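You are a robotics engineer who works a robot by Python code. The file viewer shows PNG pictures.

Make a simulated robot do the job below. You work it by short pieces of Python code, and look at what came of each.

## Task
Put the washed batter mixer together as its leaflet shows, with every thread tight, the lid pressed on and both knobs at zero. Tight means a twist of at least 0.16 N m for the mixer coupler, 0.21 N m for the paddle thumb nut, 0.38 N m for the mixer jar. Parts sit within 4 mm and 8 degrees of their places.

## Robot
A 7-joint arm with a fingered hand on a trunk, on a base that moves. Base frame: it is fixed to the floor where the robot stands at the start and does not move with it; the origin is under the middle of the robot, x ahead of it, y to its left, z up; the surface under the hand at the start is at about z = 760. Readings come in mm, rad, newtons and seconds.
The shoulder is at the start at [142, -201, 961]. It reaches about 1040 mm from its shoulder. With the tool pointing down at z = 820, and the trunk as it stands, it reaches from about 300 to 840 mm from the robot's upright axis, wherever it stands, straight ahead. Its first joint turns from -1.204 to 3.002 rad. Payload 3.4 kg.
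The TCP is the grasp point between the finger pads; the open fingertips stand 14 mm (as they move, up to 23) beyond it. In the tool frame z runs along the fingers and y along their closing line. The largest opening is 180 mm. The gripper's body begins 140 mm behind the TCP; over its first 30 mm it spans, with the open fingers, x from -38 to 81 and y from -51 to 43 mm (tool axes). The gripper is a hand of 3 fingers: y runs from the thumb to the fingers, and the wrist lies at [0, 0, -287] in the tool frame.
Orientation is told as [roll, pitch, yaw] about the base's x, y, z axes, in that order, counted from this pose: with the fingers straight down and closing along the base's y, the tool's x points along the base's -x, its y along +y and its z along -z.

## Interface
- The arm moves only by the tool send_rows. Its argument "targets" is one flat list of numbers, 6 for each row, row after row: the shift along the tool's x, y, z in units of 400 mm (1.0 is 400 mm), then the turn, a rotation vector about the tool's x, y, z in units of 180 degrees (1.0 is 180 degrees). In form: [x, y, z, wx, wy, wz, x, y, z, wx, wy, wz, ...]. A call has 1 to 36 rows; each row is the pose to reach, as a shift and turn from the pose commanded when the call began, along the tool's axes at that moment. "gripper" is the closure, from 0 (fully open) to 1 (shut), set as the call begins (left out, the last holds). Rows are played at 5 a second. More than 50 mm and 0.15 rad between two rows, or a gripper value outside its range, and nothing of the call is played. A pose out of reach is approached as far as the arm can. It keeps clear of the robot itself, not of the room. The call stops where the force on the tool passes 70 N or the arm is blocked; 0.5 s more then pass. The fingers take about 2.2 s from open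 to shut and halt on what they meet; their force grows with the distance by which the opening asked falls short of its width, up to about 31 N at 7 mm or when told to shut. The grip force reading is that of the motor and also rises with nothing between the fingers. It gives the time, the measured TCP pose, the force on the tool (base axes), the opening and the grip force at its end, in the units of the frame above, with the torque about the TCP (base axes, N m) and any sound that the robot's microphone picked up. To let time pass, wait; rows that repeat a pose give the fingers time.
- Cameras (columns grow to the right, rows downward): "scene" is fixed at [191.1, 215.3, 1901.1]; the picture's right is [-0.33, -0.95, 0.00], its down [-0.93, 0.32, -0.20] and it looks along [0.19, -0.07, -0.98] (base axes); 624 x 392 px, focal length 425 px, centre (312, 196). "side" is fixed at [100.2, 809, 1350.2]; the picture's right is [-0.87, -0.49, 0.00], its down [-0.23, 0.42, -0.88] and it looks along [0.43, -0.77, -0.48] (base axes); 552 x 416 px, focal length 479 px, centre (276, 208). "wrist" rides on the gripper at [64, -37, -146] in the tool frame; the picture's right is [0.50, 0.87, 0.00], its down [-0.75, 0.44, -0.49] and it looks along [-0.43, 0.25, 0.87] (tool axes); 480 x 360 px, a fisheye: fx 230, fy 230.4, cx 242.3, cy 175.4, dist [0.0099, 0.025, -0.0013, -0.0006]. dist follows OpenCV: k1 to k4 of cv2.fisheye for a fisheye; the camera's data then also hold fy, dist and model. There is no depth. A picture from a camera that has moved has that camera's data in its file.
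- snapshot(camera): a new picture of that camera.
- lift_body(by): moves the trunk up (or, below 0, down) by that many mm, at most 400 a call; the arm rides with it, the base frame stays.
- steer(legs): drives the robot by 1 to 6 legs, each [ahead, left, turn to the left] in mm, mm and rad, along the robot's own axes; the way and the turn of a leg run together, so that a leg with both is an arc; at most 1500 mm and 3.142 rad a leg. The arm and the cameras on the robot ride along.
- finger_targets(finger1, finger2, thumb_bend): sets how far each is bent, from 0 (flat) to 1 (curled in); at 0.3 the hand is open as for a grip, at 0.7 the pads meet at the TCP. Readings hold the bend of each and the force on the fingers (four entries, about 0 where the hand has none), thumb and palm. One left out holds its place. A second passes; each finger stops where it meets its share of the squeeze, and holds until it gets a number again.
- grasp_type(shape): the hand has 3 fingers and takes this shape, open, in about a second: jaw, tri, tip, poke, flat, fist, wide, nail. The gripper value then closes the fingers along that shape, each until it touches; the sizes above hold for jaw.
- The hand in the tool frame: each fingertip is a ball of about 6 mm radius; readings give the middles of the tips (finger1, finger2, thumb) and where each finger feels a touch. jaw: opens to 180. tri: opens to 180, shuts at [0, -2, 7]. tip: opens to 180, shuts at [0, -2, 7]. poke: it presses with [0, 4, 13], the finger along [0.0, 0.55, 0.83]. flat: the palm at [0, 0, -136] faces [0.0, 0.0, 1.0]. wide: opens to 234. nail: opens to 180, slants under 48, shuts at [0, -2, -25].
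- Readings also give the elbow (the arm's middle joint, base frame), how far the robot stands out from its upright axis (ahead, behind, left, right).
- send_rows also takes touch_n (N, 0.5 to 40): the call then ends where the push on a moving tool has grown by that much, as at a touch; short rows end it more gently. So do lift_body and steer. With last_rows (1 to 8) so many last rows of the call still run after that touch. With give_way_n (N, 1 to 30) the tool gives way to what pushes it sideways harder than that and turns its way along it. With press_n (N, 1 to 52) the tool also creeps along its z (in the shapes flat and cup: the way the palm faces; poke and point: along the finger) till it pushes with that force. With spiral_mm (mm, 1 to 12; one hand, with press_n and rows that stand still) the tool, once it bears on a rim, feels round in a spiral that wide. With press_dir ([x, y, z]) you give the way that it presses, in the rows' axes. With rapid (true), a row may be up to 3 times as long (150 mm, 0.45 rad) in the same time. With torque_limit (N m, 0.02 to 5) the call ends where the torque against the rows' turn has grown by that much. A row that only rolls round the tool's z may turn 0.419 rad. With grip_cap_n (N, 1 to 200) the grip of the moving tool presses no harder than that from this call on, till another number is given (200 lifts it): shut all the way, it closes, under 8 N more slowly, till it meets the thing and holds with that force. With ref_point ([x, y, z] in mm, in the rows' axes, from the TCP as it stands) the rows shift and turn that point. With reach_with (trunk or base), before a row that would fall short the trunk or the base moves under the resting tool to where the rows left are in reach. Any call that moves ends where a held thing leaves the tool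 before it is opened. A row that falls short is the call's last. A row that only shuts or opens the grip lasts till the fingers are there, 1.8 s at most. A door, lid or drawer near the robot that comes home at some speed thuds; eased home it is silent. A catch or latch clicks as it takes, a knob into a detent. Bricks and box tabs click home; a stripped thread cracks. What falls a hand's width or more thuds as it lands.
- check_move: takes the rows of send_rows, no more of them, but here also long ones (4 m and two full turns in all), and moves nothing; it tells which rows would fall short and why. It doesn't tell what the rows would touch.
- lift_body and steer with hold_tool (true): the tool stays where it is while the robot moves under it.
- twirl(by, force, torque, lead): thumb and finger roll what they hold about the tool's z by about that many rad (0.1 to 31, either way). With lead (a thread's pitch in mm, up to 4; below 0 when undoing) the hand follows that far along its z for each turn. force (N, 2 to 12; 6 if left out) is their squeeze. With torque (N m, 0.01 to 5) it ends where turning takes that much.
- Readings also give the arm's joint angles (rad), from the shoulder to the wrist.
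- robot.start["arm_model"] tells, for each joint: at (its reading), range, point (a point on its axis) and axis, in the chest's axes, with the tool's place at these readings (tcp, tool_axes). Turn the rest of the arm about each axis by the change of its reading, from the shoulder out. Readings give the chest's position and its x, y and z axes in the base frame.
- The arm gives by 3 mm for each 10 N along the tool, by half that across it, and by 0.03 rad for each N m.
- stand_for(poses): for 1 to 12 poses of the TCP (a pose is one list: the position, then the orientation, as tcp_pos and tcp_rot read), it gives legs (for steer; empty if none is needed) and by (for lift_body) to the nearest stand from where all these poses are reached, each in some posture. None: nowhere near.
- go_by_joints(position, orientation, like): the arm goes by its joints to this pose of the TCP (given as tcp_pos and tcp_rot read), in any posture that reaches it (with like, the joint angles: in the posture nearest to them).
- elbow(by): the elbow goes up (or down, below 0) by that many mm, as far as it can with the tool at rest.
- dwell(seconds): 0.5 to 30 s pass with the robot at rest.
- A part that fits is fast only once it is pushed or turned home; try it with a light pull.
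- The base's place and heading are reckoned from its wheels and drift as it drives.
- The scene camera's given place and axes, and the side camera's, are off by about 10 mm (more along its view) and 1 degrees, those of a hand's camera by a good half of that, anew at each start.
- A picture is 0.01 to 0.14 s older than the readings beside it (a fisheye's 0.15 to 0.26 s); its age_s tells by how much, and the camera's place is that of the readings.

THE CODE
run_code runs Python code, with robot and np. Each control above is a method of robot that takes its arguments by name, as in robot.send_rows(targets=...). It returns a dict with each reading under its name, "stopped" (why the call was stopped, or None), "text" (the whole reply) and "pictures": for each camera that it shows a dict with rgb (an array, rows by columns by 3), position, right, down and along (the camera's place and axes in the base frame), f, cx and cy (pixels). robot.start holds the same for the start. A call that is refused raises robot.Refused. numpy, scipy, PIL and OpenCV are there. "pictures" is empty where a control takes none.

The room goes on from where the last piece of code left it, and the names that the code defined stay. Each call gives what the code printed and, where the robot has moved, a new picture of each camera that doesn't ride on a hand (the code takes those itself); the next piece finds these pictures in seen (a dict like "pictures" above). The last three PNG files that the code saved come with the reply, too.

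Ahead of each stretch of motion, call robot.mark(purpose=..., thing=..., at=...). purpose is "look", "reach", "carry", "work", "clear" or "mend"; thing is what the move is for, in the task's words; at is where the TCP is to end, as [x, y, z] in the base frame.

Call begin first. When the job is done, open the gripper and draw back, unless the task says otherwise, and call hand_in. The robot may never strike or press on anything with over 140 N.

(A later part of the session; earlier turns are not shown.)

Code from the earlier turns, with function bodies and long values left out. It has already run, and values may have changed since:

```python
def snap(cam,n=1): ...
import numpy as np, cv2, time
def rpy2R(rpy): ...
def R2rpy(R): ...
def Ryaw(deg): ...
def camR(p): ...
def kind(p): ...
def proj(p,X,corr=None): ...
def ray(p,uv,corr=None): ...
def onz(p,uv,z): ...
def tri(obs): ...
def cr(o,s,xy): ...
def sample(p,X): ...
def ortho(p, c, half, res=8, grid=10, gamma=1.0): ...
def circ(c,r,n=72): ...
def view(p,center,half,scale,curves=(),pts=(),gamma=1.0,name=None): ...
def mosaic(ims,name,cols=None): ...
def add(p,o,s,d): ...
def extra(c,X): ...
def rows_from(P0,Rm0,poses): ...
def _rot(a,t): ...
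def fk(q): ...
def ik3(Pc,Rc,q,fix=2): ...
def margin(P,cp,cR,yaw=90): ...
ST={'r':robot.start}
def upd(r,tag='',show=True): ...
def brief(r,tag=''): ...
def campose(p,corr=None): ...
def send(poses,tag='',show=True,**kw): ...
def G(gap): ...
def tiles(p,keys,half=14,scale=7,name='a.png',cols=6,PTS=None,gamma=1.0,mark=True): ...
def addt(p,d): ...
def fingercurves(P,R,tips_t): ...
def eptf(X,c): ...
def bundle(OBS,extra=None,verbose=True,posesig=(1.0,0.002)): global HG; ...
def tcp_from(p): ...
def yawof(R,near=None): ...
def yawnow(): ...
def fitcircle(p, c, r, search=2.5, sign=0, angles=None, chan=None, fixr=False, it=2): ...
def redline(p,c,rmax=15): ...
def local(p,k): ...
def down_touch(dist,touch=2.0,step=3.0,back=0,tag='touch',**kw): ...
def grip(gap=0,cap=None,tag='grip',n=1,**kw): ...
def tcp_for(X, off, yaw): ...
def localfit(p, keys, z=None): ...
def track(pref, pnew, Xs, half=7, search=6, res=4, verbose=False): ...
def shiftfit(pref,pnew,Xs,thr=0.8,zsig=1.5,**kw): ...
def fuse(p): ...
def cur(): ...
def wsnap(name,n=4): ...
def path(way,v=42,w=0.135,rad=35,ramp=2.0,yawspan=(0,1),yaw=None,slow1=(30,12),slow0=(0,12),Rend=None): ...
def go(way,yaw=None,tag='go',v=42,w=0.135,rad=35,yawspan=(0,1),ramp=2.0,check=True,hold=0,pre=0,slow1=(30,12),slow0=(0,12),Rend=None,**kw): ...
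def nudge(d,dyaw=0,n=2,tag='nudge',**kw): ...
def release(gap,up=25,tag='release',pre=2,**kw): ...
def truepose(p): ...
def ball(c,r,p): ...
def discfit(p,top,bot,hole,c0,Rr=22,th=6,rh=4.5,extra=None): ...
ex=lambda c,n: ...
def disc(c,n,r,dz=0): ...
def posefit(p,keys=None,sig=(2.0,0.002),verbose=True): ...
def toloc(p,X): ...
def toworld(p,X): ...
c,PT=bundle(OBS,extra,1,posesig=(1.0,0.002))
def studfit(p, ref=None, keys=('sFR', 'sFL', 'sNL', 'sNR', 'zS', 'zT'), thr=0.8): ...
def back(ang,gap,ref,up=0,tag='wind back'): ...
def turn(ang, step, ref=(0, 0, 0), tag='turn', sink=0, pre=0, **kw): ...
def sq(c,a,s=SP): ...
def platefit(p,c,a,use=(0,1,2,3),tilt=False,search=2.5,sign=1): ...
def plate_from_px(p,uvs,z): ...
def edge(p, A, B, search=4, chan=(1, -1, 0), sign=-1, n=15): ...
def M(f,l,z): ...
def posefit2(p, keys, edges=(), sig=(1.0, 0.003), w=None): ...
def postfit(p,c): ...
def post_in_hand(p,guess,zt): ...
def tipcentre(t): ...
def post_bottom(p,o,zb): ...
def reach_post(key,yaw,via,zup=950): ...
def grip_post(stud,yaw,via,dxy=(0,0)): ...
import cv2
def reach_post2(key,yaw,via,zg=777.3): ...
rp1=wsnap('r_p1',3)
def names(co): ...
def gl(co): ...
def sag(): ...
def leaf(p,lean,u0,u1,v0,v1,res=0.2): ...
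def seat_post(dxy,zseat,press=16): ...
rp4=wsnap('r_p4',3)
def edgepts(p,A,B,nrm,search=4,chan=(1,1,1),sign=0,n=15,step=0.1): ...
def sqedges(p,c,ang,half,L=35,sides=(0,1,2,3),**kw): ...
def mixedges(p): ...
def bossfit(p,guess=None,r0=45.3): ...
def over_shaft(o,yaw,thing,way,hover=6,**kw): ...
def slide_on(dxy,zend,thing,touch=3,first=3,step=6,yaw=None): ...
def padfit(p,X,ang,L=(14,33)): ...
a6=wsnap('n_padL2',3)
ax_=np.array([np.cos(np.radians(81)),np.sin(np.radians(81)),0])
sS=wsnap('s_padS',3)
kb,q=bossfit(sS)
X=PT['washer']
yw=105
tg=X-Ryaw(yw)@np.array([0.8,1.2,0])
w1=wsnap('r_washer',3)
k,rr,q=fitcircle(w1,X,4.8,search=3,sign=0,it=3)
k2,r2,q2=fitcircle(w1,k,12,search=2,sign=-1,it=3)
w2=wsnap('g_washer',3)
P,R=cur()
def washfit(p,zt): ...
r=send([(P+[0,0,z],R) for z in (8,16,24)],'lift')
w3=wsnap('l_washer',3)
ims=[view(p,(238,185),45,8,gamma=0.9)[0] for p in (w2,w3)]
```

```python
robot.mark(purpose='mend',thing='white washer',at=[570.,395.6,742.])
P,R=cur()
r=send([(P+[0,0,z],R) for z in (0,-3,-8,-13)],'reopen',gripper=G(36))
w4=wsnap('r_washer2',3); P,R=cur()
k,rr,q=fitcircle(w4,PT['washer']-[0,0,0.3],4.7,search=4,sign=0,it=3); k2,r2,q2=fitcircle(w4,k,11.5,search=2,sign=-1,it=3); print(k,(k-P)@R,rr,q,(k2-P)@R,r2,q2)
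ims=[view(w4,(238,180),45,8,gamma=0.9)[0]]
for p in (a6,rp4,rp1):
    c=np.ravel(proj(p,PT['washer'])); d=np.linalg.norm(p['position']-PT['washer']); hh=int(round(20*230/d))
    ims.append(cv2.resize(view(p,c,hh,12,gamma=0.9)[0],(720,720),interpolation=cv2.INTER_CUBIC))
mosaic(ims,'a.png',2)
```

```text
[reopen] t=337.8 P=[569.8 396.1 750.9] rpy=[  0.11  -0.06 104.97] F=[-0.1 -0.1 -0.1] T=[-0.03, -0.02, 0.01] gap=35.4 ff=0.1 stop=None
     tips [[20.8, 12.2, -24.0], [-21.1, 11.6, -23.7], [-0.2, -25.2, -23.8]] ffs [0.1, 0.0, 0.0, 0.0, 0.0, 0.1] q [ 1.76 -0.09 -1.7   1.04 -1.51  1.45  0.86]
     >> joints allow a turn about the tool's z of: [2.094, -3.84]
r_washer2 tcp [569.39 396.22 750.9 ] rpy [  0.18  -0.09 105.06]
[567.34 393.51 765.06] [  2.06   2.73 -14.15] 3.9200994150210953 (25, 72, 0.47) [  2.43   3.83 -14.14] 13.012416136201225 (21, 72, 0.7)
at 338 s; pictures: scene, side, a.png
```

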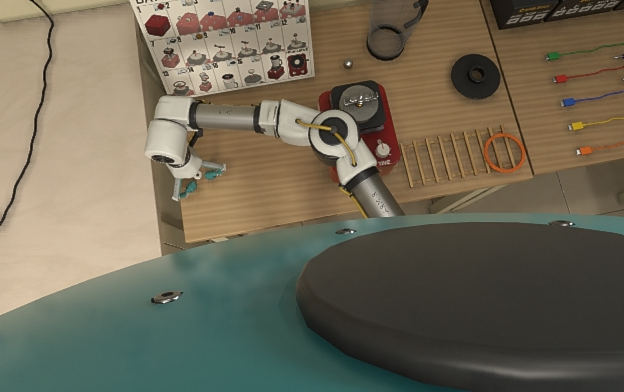

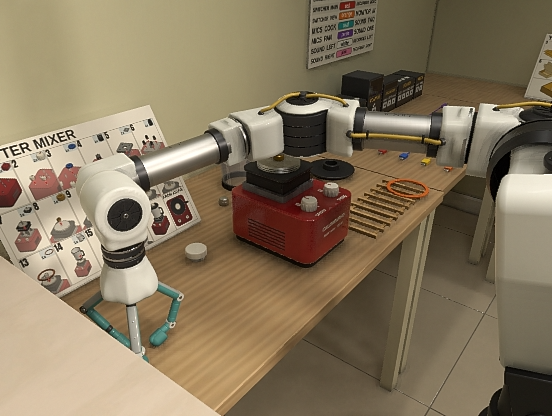

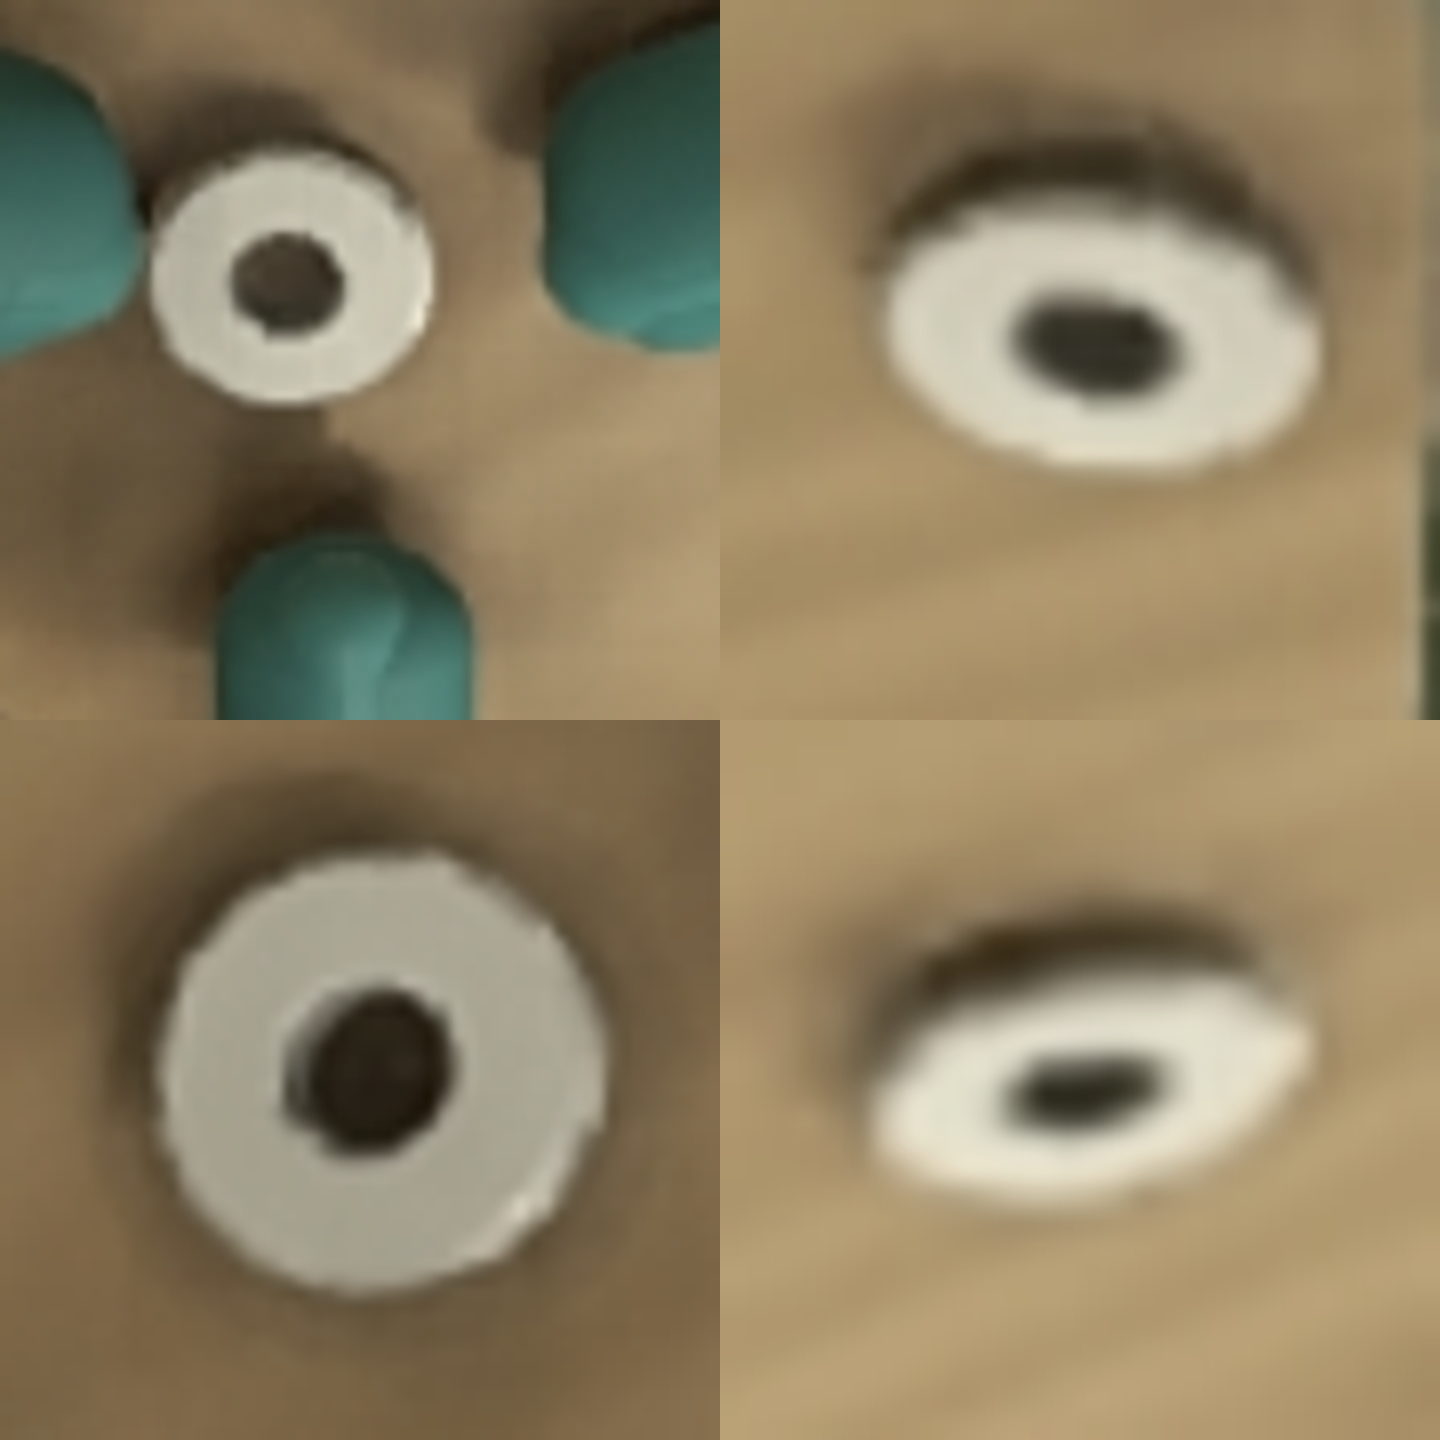

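```python
P,R=cur()
k=np.ravel(onz(w4,(228.9,170.4),765.2))
k,rr,q=fitcircle(w4,k,4.7,search=2,sign=0,it=3); print(k,(k-P)@R,rr,q)
Rr=Ryaw(105); tg=k-Rr@np.array([0.9,1.0,0])
r=send([(np.array([tg[0],tg[1],z]),Rr) for z in (749.5,747.5,745.5,743.5,741.5,739.5)],'down',touch_n=1.5)
r=grip(0,cap=2)
r=robot.send_rows(targets=[0.]*6*5,press_n=16); upd(r,'press')
w5=wsnap('g_washer2',3); washfit(w5,-25)
ims=[view(p,(238,185),45,8,gamma=0.9)[0] for p in (w2,w5)]
mosaic(ims,'a.png',2)
```

```text
[574.89 396.54 765.2 ] [  1.09  -5.35 -14.31] 4.778991681649401 (69, 72, 0.1)
[down] t=339.8 P=[575.7 396.4 742.8] rpy=[  0.11  -0.06 105.08] F=[-1.   0.3 -0.6] T=[-0.02, -0.05, 0.03] gap=35.8 ff=0.1 stop=stopped in row 6: the force on the tool changed by as much as was asked; the commanded pose now lies on the row's line, as far along as the tool got
     tips [[20.9, 12.1, -24.3], [-21.1, 11.6, -23.7], [0.1, -24.9, -24.9]] ffs [0.0, 0.0, 0.1, 0.0, 0.6, 0.0] q [ 1.75 -0.1  -1.71  1.   -1.52  1.44  0.84]
     >> touch: [-, -, [1.4, -24.6, -15.6]] | joints allow a turn about the tool's z of: [2.094, -3.84] | stopped in row 6: the force on the tool changed by as much as was asked; the commanded pose now lies on the row's line, as far along as the tool got
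[grip] t=340.8 P=[575.9 396.3 742.9] rpy=[  0.11  -0.06 104.97] F=[ 0.2 -0.5  1.7] T=[-0.01, 0.02, 0.02] gap=20.8 ff=1.4 stop=None
     tips [[14.0, 7.3, -25.8], [-13.7, 8.2, -24.7], [-0.1, -17.1, -25.0]] ffs [1.5, 1.3, 0.1, 0.1, 1.5, 0.1] q [ 1.75 -0.1  -1.71  1.   -1.51  1.45  0.84]
     >> mean force: [0.23, 0.24, 0.39] | touch: [[10.9, 5.3, -22.5], [-10.2, 5.2, -21.8], [1.5, -13.0, -21.8]] | joints allow a turn about the tool's z of: [2.094, -3.84]
[press] t=342.0 P=[576.3 397.4 740.8] rpy=[ -0.17  -0.29 105.08] F=[ 0.7 -0.5 14.5] T=[0.0, -0.07, -0.03] gap=22.0 ff=2.1 stop=None
     tips [[13.8, 8.1, -26.6], [-13.4, 8.1, -25.7], [0.2, -15.5, -25.9]] ffs [4.6, 3.5, 0.0, 0.0, 10.1, 0.0] q [ 1.74 -0.11 -1.71  0.99 -1.52  1.44  0.84]
     >> mean force: [0.63, -0.76, 10.27] | touch: [[11.3, 5.7, -23.1], [-9.8, 6.2, -24.0], [0.7, -13.6, -20.4]] | joints allow a turn about the tool's z of: [2.094, -3.84]
g_washer2 tcp [576.25 397.54 740.64] rpy [ -0.15  -0.33 105.12]
[  0.81   0.26 -25.  ] 4.672031140003002 (71, 72, 0.08) [  0.63   0.45 -25.  ] 11.202259427229954 (48, 72, 0.2)
at 342 s; pictures: scene, side, a.png
```

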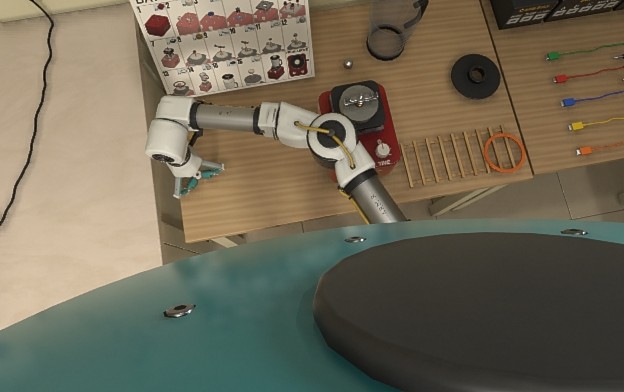

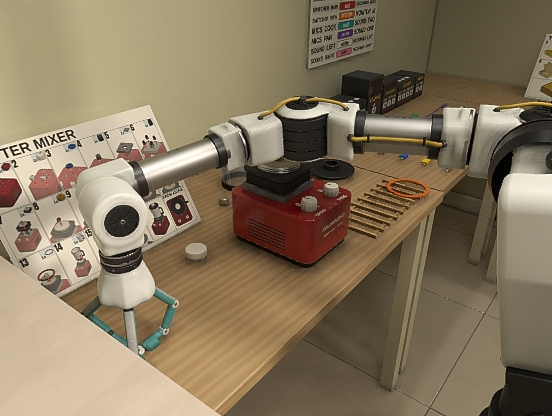

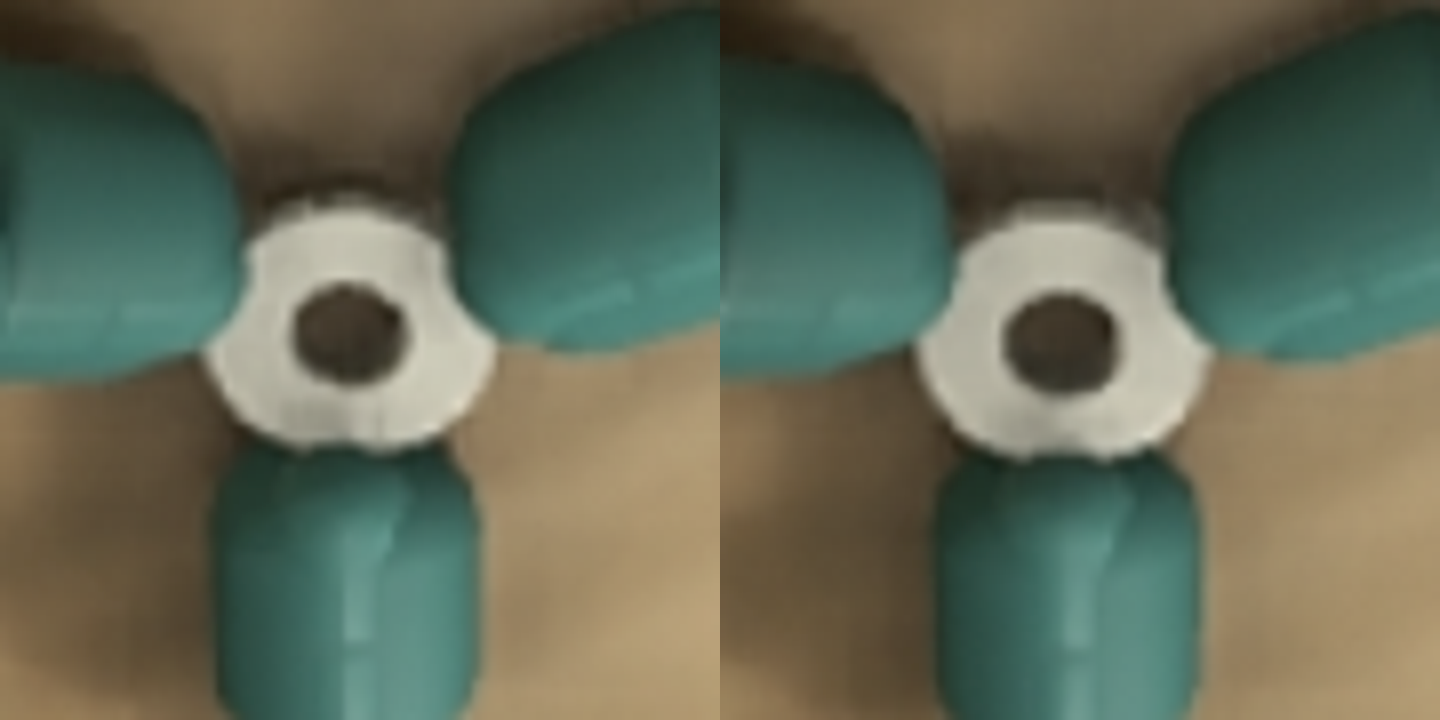

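```python
P,R=cur(); sg=sag()
r=send([(P+[0,dy,z+sg],R) for dy,z in ((0,1),(0,6),(-4,9),(-14,10))],'lift')
w6=wsnap('l_washer2',3); washfit(w6,-24)
ims=[view(p,(238,185),45,8,gamma=0.9)[0] for p in (w5,w6)]
mosaic(ims,'a.png',2)
```

```text
[lift] t=343.5 P=[576.  390.  750.9] rpy=[  0.17  -0.06 105.08] F=[ 0.4 -0.3  0.1] T=[-0.03, 0.0, -0.03] gap=7.3 ff=0.0 stop=stopped in row 4: the held thing left the tool; the commanded pose is now the measured one
     tips [[8.6, 4.9, -25.3], [-8.4, 5.0, -24.7], [-0.1, -11.3, -25.3]] ffs [0.0, 0.1, 0.1, 0.0, 0.0, 0.0] q [ 1.76 -0.08 -1.7   1.03 -1.51  1.45  0.85]
     >> joints allow a turn about the tool's z of: [2.094, -3.84] | stopped in row 4: the held thing left the tool; the commanded pose is now the measured one
l_washer2 tcp [576.06 389.88 750.51] rpy [  0.16  -0.18 105.1 ]
[  1.58   0.62 -24.01] 3.549941902839164 (29, 72, 0.63) [  2.6   -1.98 -24.02] 9.919150037250985 (22, 72, 0.49)
at 344 s; pictures: scene, side, a.png
```

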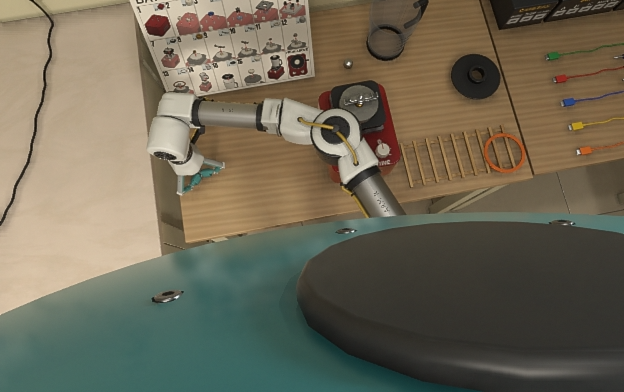

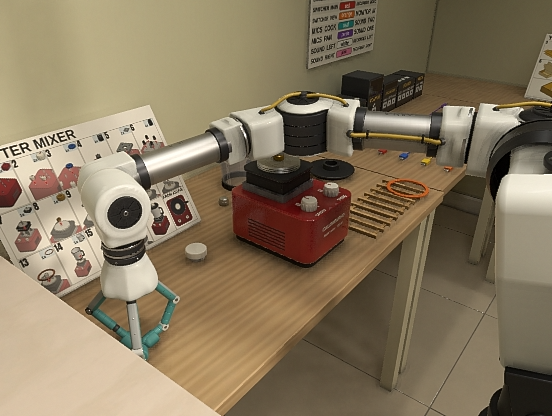

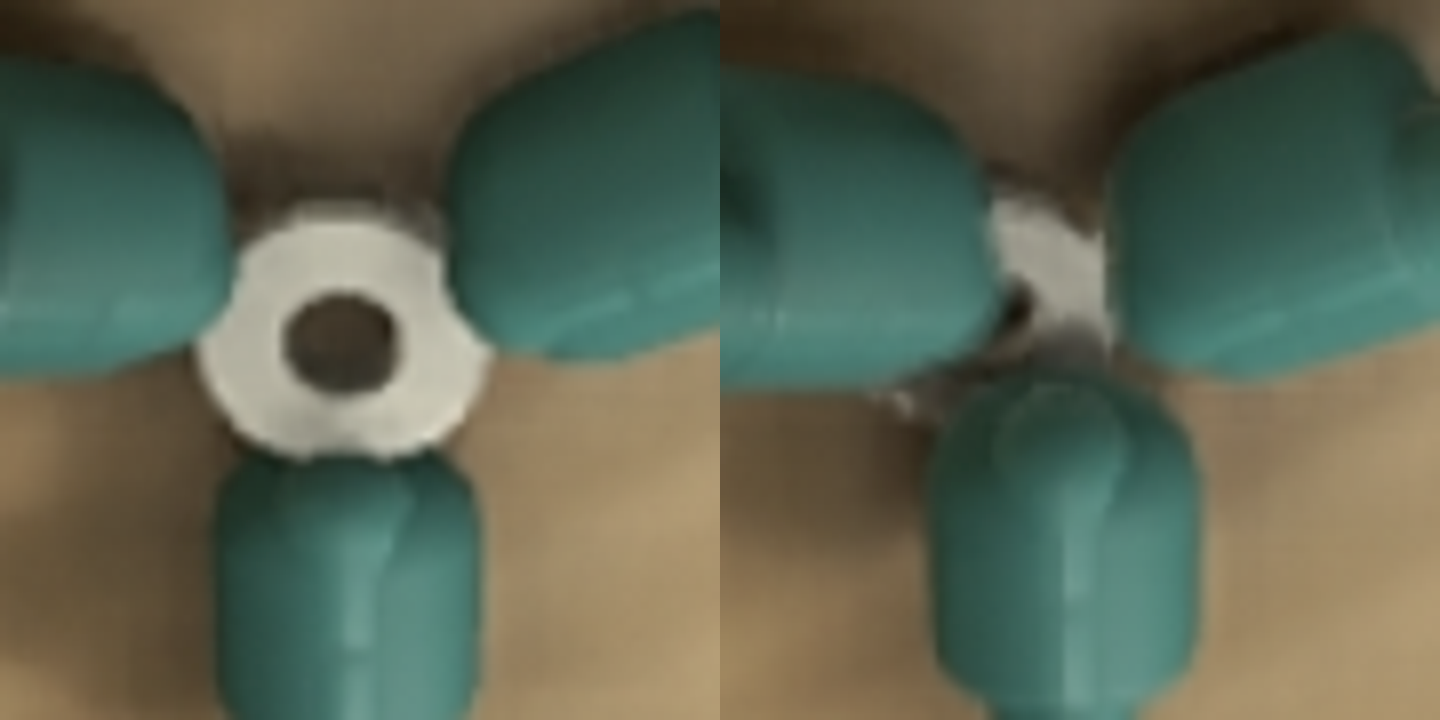

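```python
P,R=cur()
kk=np.ravel(onz(w6,(228.5,177.5),765.2)); print(kk)
from scipy.spatial.transform import Rotation as Rot_
Rt3=Ryaw(105)@Rot_.from_rotvec([np.radians(3),0,0]).as_matrix()
tg=kk-Rt3@np.array([0.9,1.0,-15])
r=send([(P,R),(np.array([tg[0],tg[1],751]),Rt3),(np.array([tg[0],tg[1],750]),Rt3)],'reopen',gripper=G(36))
w7=wsnap('r_washer3',3); P,R=cur()
k,rr,q=fitcircle(w7,kk,4.7,search=4,sign=0,it=3); print(k,(k-P)@R,rr,q)
im=view(w7,(238,180),45,8,gamma=0.9,name='a.png',curves=[circ(k,rr)])
```

```text
[578.34 393.96 765.2 ]
[reopen] t=345.0 P=[579.2 395.2 749.2] rpy=[ -3.04   0.11 104.97] F=[-0.6 -0.2 -0.5] T=[0.03, -0.02, 0.0] gap=35.2 ff=0.1 stop=None
     tips [[21.2, 11.4, -25.2], [-21.2, 11.8, -25.0], [0.2, -24.8, -24.6]] ffs [0.0, 0.0, 0.0, 0.0, 0.0, 0.0] q [ 1.77 -0.08 -1.71  1.07 -1.55  1.41  0.89]
     >> joints allow a turn about the tool's z of: [2.094, -3.84]
r_washer3 tcp [579.21 395.18 749.17] rpy [ -3.07   0.03 104.98]
[578.86 395.2  765.2 ] [ -0.1   -0.52 -16.03] 4.742575227007644 (71, 72, 0.09)
a.png origin (193, 135) scale 8
at 345 s; pictures: scene, side, a.png
```

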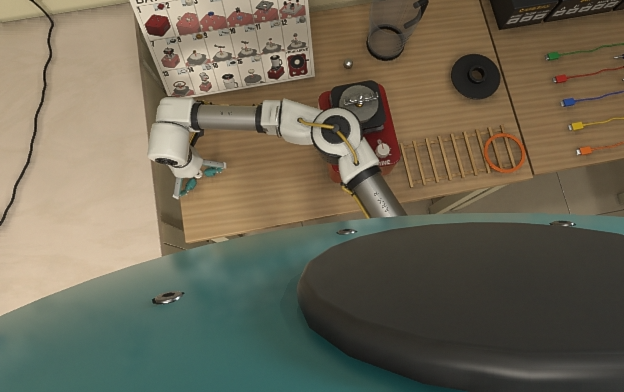

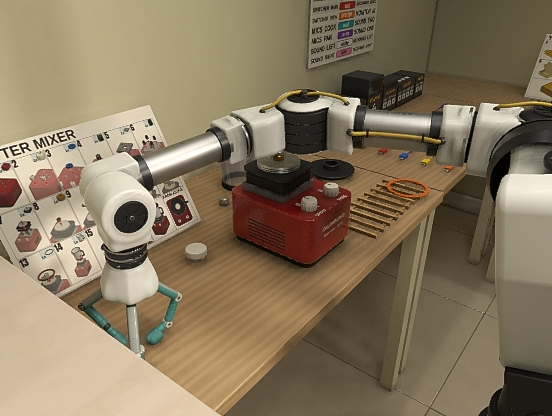

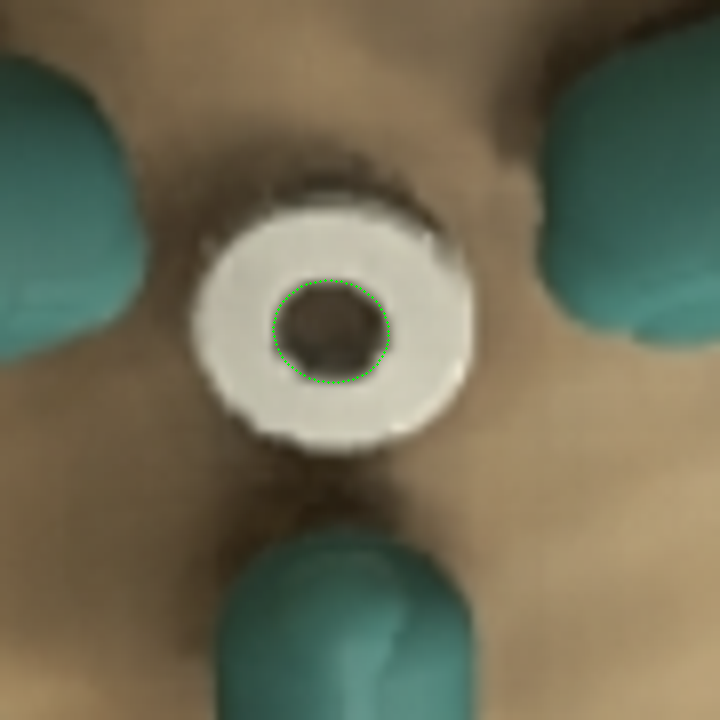

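```python
P,R=cur()
tg=k-Rt3@np.array([0.8,0.6,-24])
r=send([(np.array([tg[0],tg[1],z]),Rt3) for z in (747,745,743,741,739)],'down',touch_n=2)
r=grip(0,cap=3)
w8=wsnap('g_washer3a',3); washfit(w8,-23.5)
r=robot.send_rows(targets=[0.]*6*6,press_n=38); upd(r,'press')
w9=wsnap('g_washer3',3); washfit(w9,-27)
ims=[view(p,(238,187),45,7,gamma=0.9)[0] for p in (w8,w5,w9)]
mosaic(ims,'a.png',3)
```

```text
[down] t=346.8 P=[580.2 397.2 741.3] rpy=[ -3.04   0.11 104.97] F=[1.2 0.2 0.6] T=[0.03, 0.02, -0.02] gap=35.8 ff=0.0 stop=stopped in row 5: the force on the tool changed by as much as was asked; the commanded pose now lies on the row's line, as far along as the tool got
     tips [[21.2, 11.4, -25.2], [-21.2, 11.8, -25.0], [0.2, -24.8, -24.6]] ffs [0.7, 0.4, 0.0, 0.0, 0.1, 0.1] q [ 1.76 -0.08 -1.72  1.06 -1.55  1.41  0.89]
     >> touch: [[15.8, 13.4, -19.0], [-16.3, 13.3, -19.2], -] | joints allow a turn about the tool's z of: [2.094, -3.84] | stopped in row 5: the force on the tool changed by as much as was asked; the commanded pose now lies on the row's line, as far along as the tool got
[grip] t=348.7 P=[580.  395.9 741.4] rpy=[ -3.09   0.11 105.02] F=[ 0.2 -0.2  2.5] T=[-0.01, -0.03, -0.02] gap=19.7 ff=3.1 stop=None
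     tips [[14.3, 8.8, -24.7], [-14.6, 8.7, -25.6], [-0.2, -15.8, -25.1]] ffs [1.8, 2.4, 0.1, 0.0, 2.3, 0.0] q [ 1.76 -0.08 -1.72  1.06 -1.55  1.41  0.89]
     >> mean force: [-0.11, 0.01, 1.19] | touch: [[9.8, 5.2, -23.2], [-10.5, 5.7, -23.3], [-1.1, -10.4, -22.3]] | joints allow a turn about the tool's z of: [2.094, -3.84]
g_washer3a tcp [580.08 395.85 741.59] rpy [ -3.09   0.07 105.12]
[ -0.46   1.18 -23.48] 4.64201739088679 (72, 72, 0.09) [ -0.61   1.38 -23.49] 11.289779109534143 (48, 72, 0.23)
[press] t=350.2 P=[581.9 396.4 739.6] rpy=[ -3.32  -0.29 104.91] F=[-0.5 -2.1 35.7] T=[-0.03, 0.16, -0.01] gap=24.9 ff=3.2 stop=None
     tips [[14.1, 7.8, -28.3], [-14.9, 8.5, -28.1], [-0.2, -15.3, -28.2]] ffs [13.5, 12.6, 0.0, 0.1, 17.8, 0.0] q [ 1.74 -0.09 -1.72  1.03 -1.56  1.4   0.87]
     >> mean force: [0.04, -1.38, 23.41] | touch: [[16.9, 13.6, -23.1], [-15.4, 12.3, -23.7], [0.3, -12.1, -22.3]] | joints allow a turn about the tool's z of: [2.094, -3.84]
g_washer3 tcp [581.67 396.3  739.67] rpy [ -3.23  -0.25 104.92]
[ -0.33   1.97 -27.02] 4.741038589841473 (72, 72, 0.09) [ -0.45   2.22 -27.03] 11.260739269279672 (48, 72, 0.25)
at 350 s; pictures: scene, side, a.png
```

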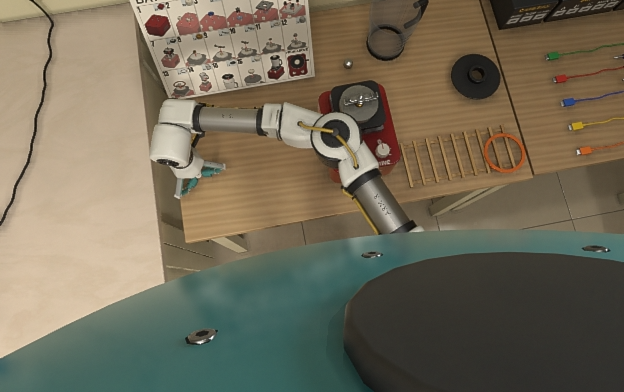

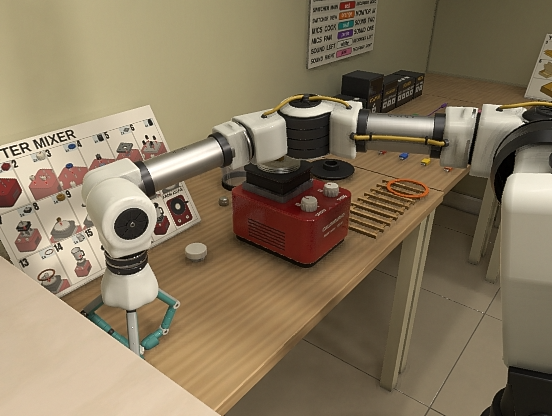

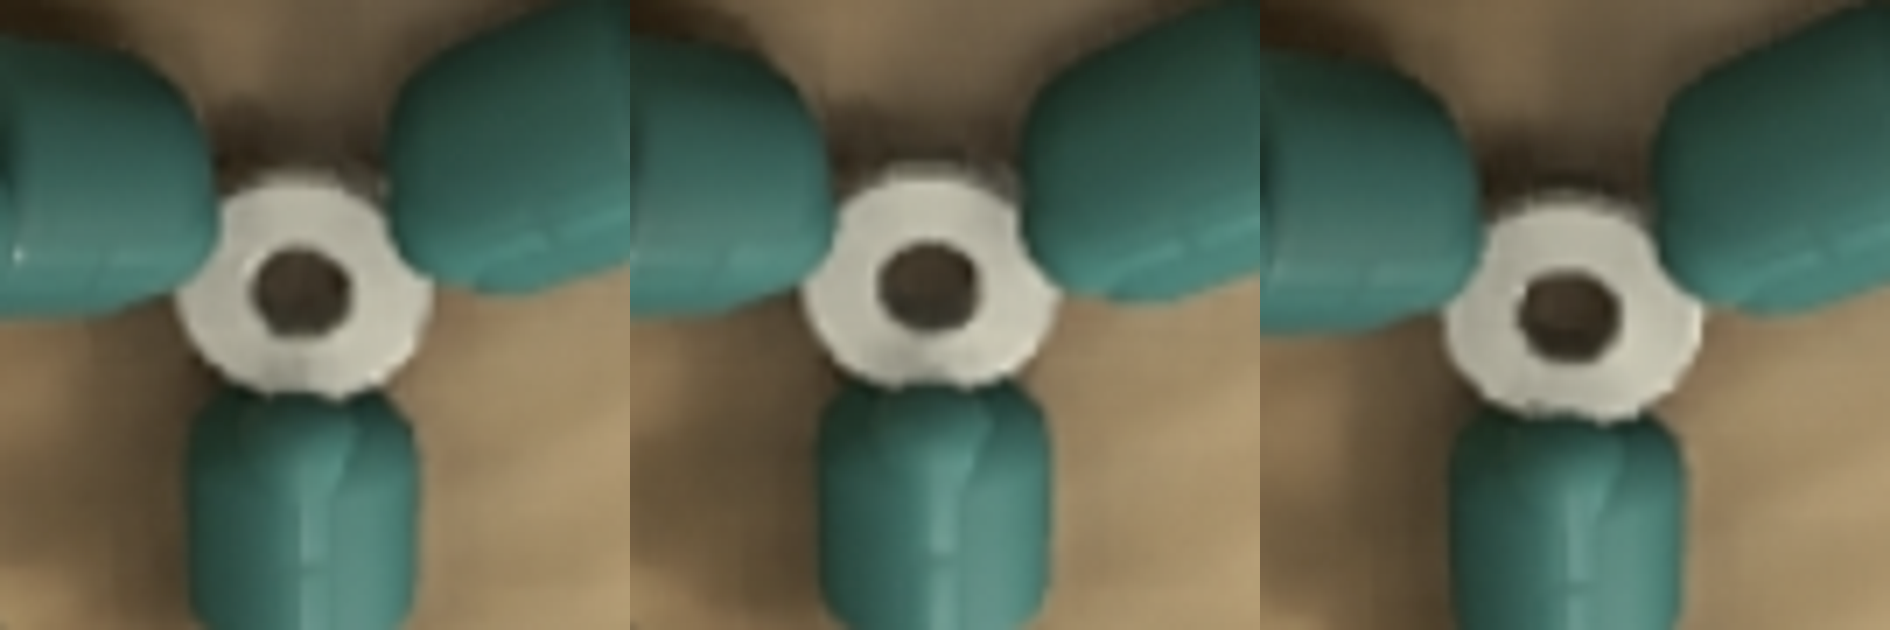

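```python
r=robot.send_rows(targets=[0.]*6*5,press_n=14,grip_cap_n=16); upd(r,'squeeze')
w10=wsnap('g_washer4',3); washfit(w10,-25.5)
ims=[view(p,(238,187),45,7,gamma=0.9)[0] for p in (w8,w9,w10)]
mosaic(ims,'a.png',3)
```

```text
[squeeze] t=351.4 P=[582.  396.3 738.9] rpy=[ -3.15   0.   104.85] F=[-1.  -1.  13.1] T=[0.01, -0.01, -0.05] gap=22.3 ff=4.9 stop=None
     tips [[14.3, 7.9, -27.1], [-14.8, 8.7, -27.4], [0.4, -14.3, -26.4]] ffs [7.0, 7.7, 0.0, 0.1, 7.8, 0.1] q [ 1.75 -0.09 -1.72  1.05 -1.56  1.4   0.88]
     >> mean force: [-0.4, -1.52, 22.14] | touch: [[12.6, 7.2, -24.2], [-12.7, 7.3, -24.3], [-0.5, -11.5, -23.0]] | joints allow a turn about the tool's z of: [2.094, -3.84]
g_washer4 tcp [581.37 396.28 739.17] rpy [ -3.13  -0.08 104.99]
[ -0.72   2.03 -25.52] 4.782755963710957 (72, 72, 0.1) [ -0.83   2.29 -25.54] 11.34468170598846 (40, 72, 0.31)
at 351 s; pictures: scene, side, a.png
```

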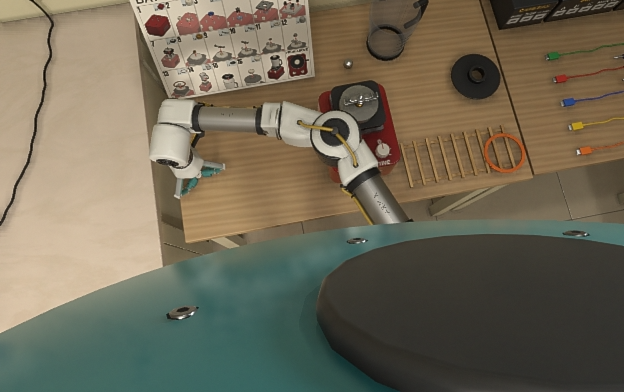

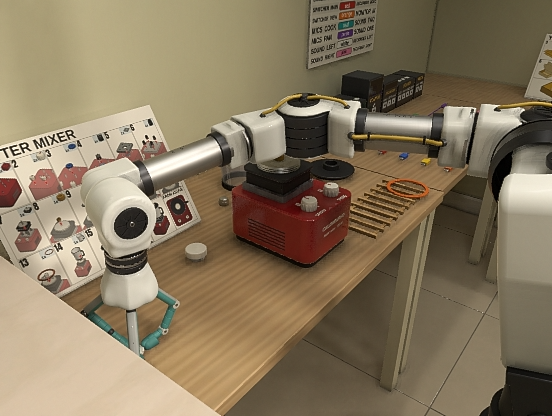

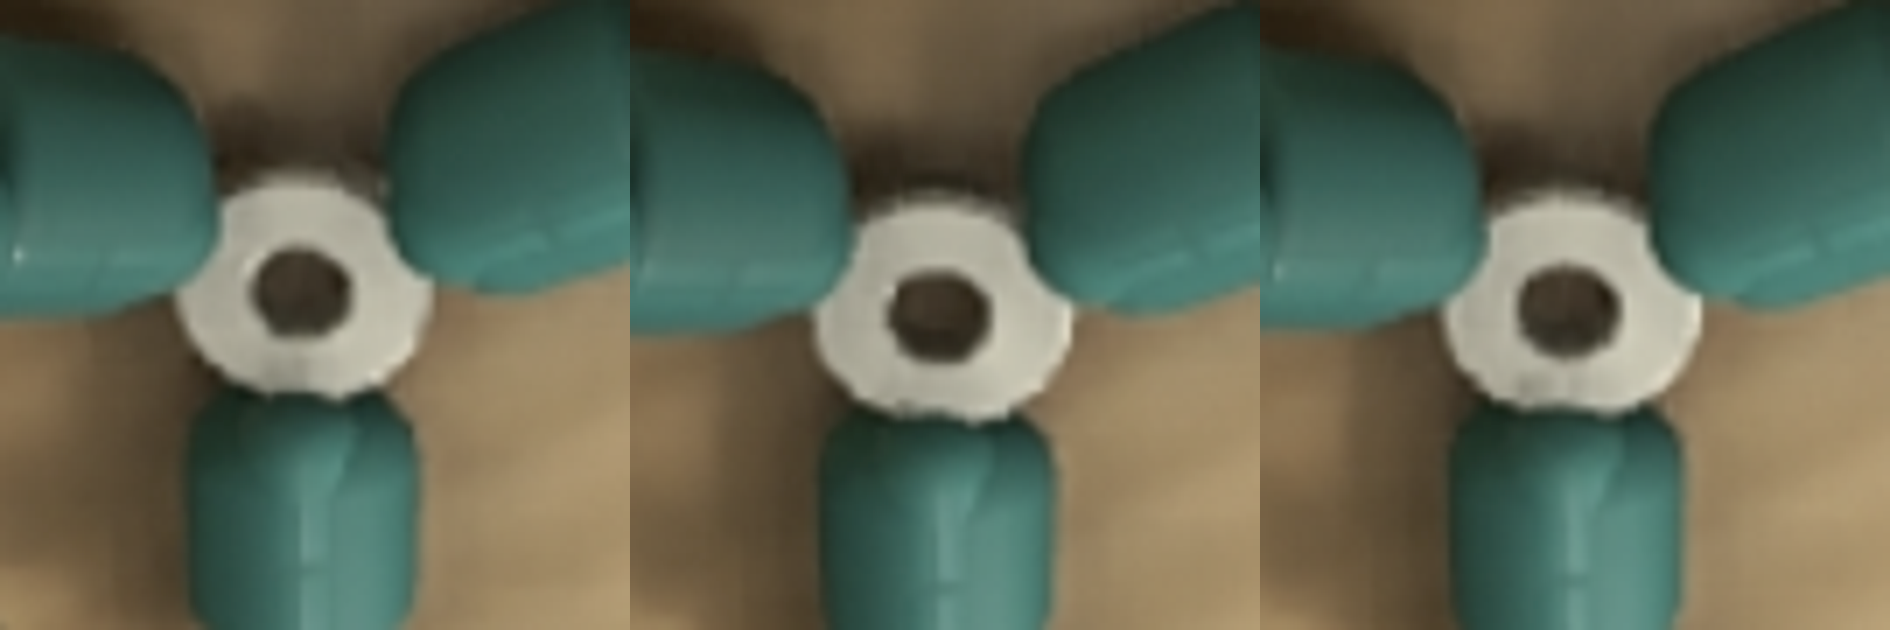

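```python
P,R=cur(); sg=sag()
r=send([(P+[0,0,z],R) for z in (sg*0.6,sg+1.5,sg+3.5,sg+4.5)],'lift')
w11=wsnap('l_washer4',3); washfit(w11,-23.5)
ims=[view(p,(238,187),45,7,gamma=0.9)[0] for p in (w8,w10,w11)]
mosaic(ims,'a.png',3)
```

```text
[lift] t=352.9 P=[580.9 396.4 744.8] rpy=[ -3.09   0.11 104.97] F=[-0.5  0.5 -0.1] T=[-0.03, 0.01, -0.04] gap=18.3 ff=8.7 stop=None
     tips [[12.7, 7.6, -26.0], [-13.3, 7.7, -26.2], [-0.6, -13.6, -26.6]] ffs [4.4, 4.3, 0.0, 0.0, 4.6, 0.0] q [ 1.76 -0.08 -1.71  1.06 -1.55  1.41  0.88]
     >> touch: [[10.0, 4.7, -20.2], [-11.3, 5.5, -20.0], [-1.1, -12.8, -18.9]] | joints allow a turn about the tool's z of: [2.094, -3.84]
l_washer4 tcp [580.75 396.31 744.94] rpy [ -3.09   0.05 105.11]
[  1.09  -0.53 -23.38] 4.682283401935851 (72, 72, 0.11) [  1.04  -0.22 -23.4 ] 11.23853424962699 (35, 72, 0.19)
at 353 s; pictures: scene, side, a.png
```

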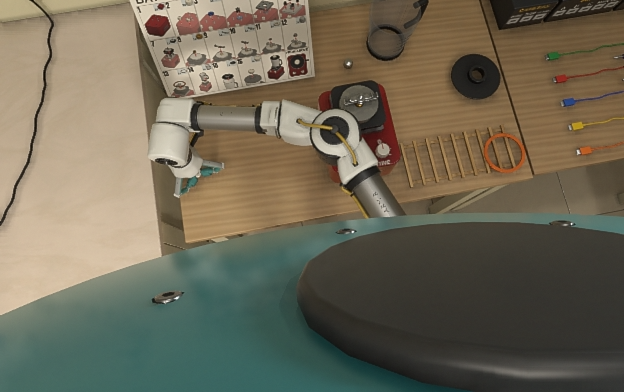

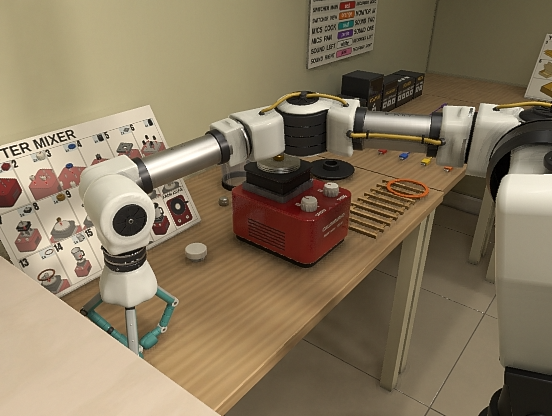

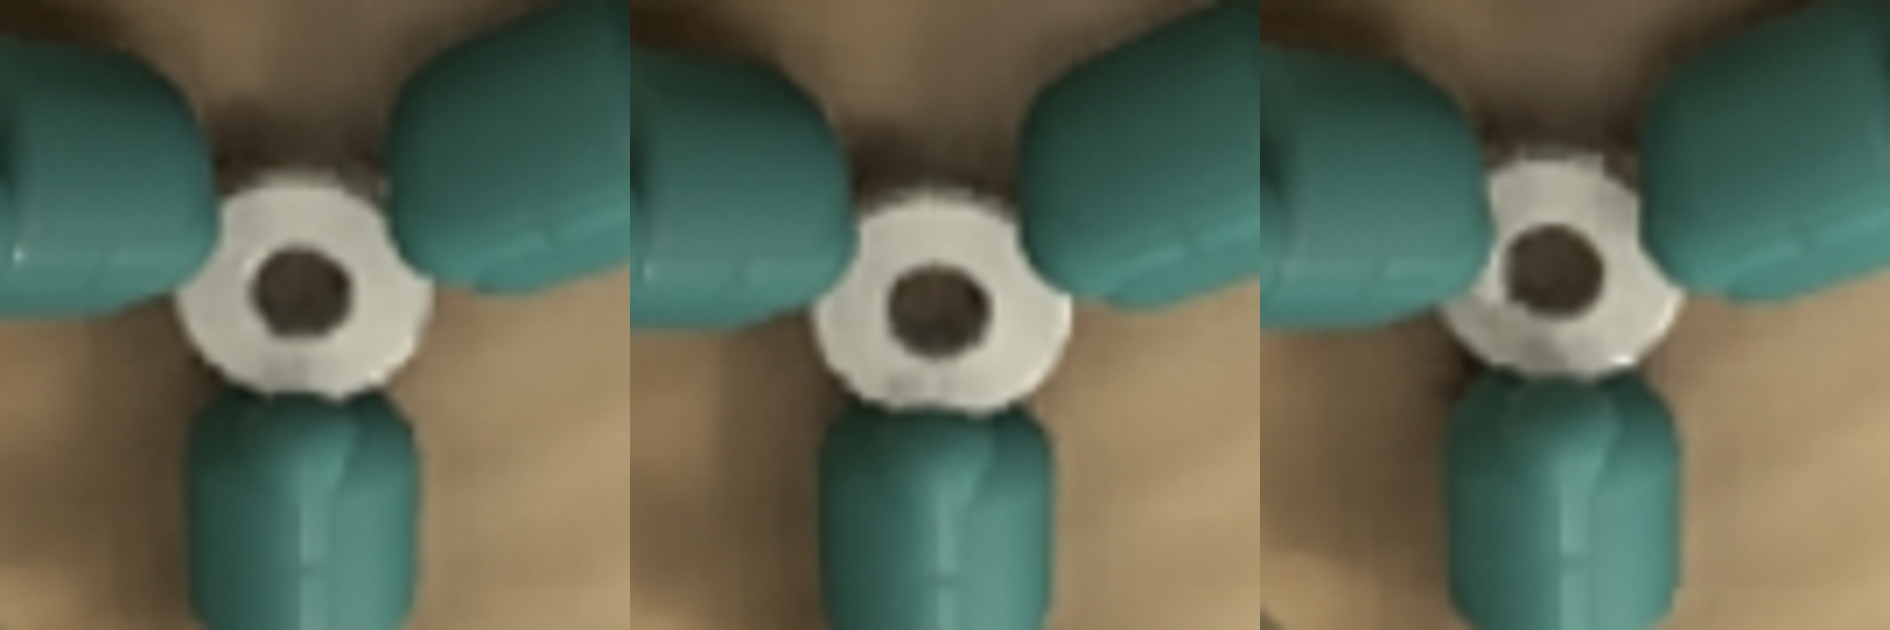

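```python
r=robot.send_rows(targets=[x for z in (1,2.5,4,6) for x in (0,0,-z/400,0,0,0)]); upd(r,'lift')
w12=wsnap('l_washer5',3); washfit(w12,-21)
ims=[view(p,(238,187),45,7,gamma=0.9)[0] for p in (w10,w11,w12)]
mosaic(ims,'a.png',3)
```

```text
[lift] t=354.1 P=[581.2 396.  750. ] rpy=[ -3.09   0.11 104.97] F=[ 0.3 -0.5 -0.5] T=[-0.04, 0.02, 0.0] gap=19.0 ff=16.3 stop=None
     tips [[13.0, 8.3, -26.5], [-13.3, 7.7, -26.2], [-0.2, -12.7, -26.8]] ffs [12.8, 12.1, 0.0, 0.0, 13.2, 0.1] q [ 1.77 -0.08 -1.71  1.06 -1.55  1.42  0.89]
     >> touch: [[9.6, 4.7, -19.7], [-11.2, 4.6, -20.0], [-1.4, -12.0, -19.9]] | joints allow a turn about the tool's z of: [2.094, -3.84]
l_washer5 tcp [581.13 396.08 749.87] rpy [ -3.12   0.03 105.08]
[ -0.25   0.36 -20.93] 4.744196295913947 (70, 72, 0.19) [ -0.13   0.53 -20.94] 11.43131173586785 (38, 72, 0.19)
at 354 s; pictures: scene, side, a.png
```

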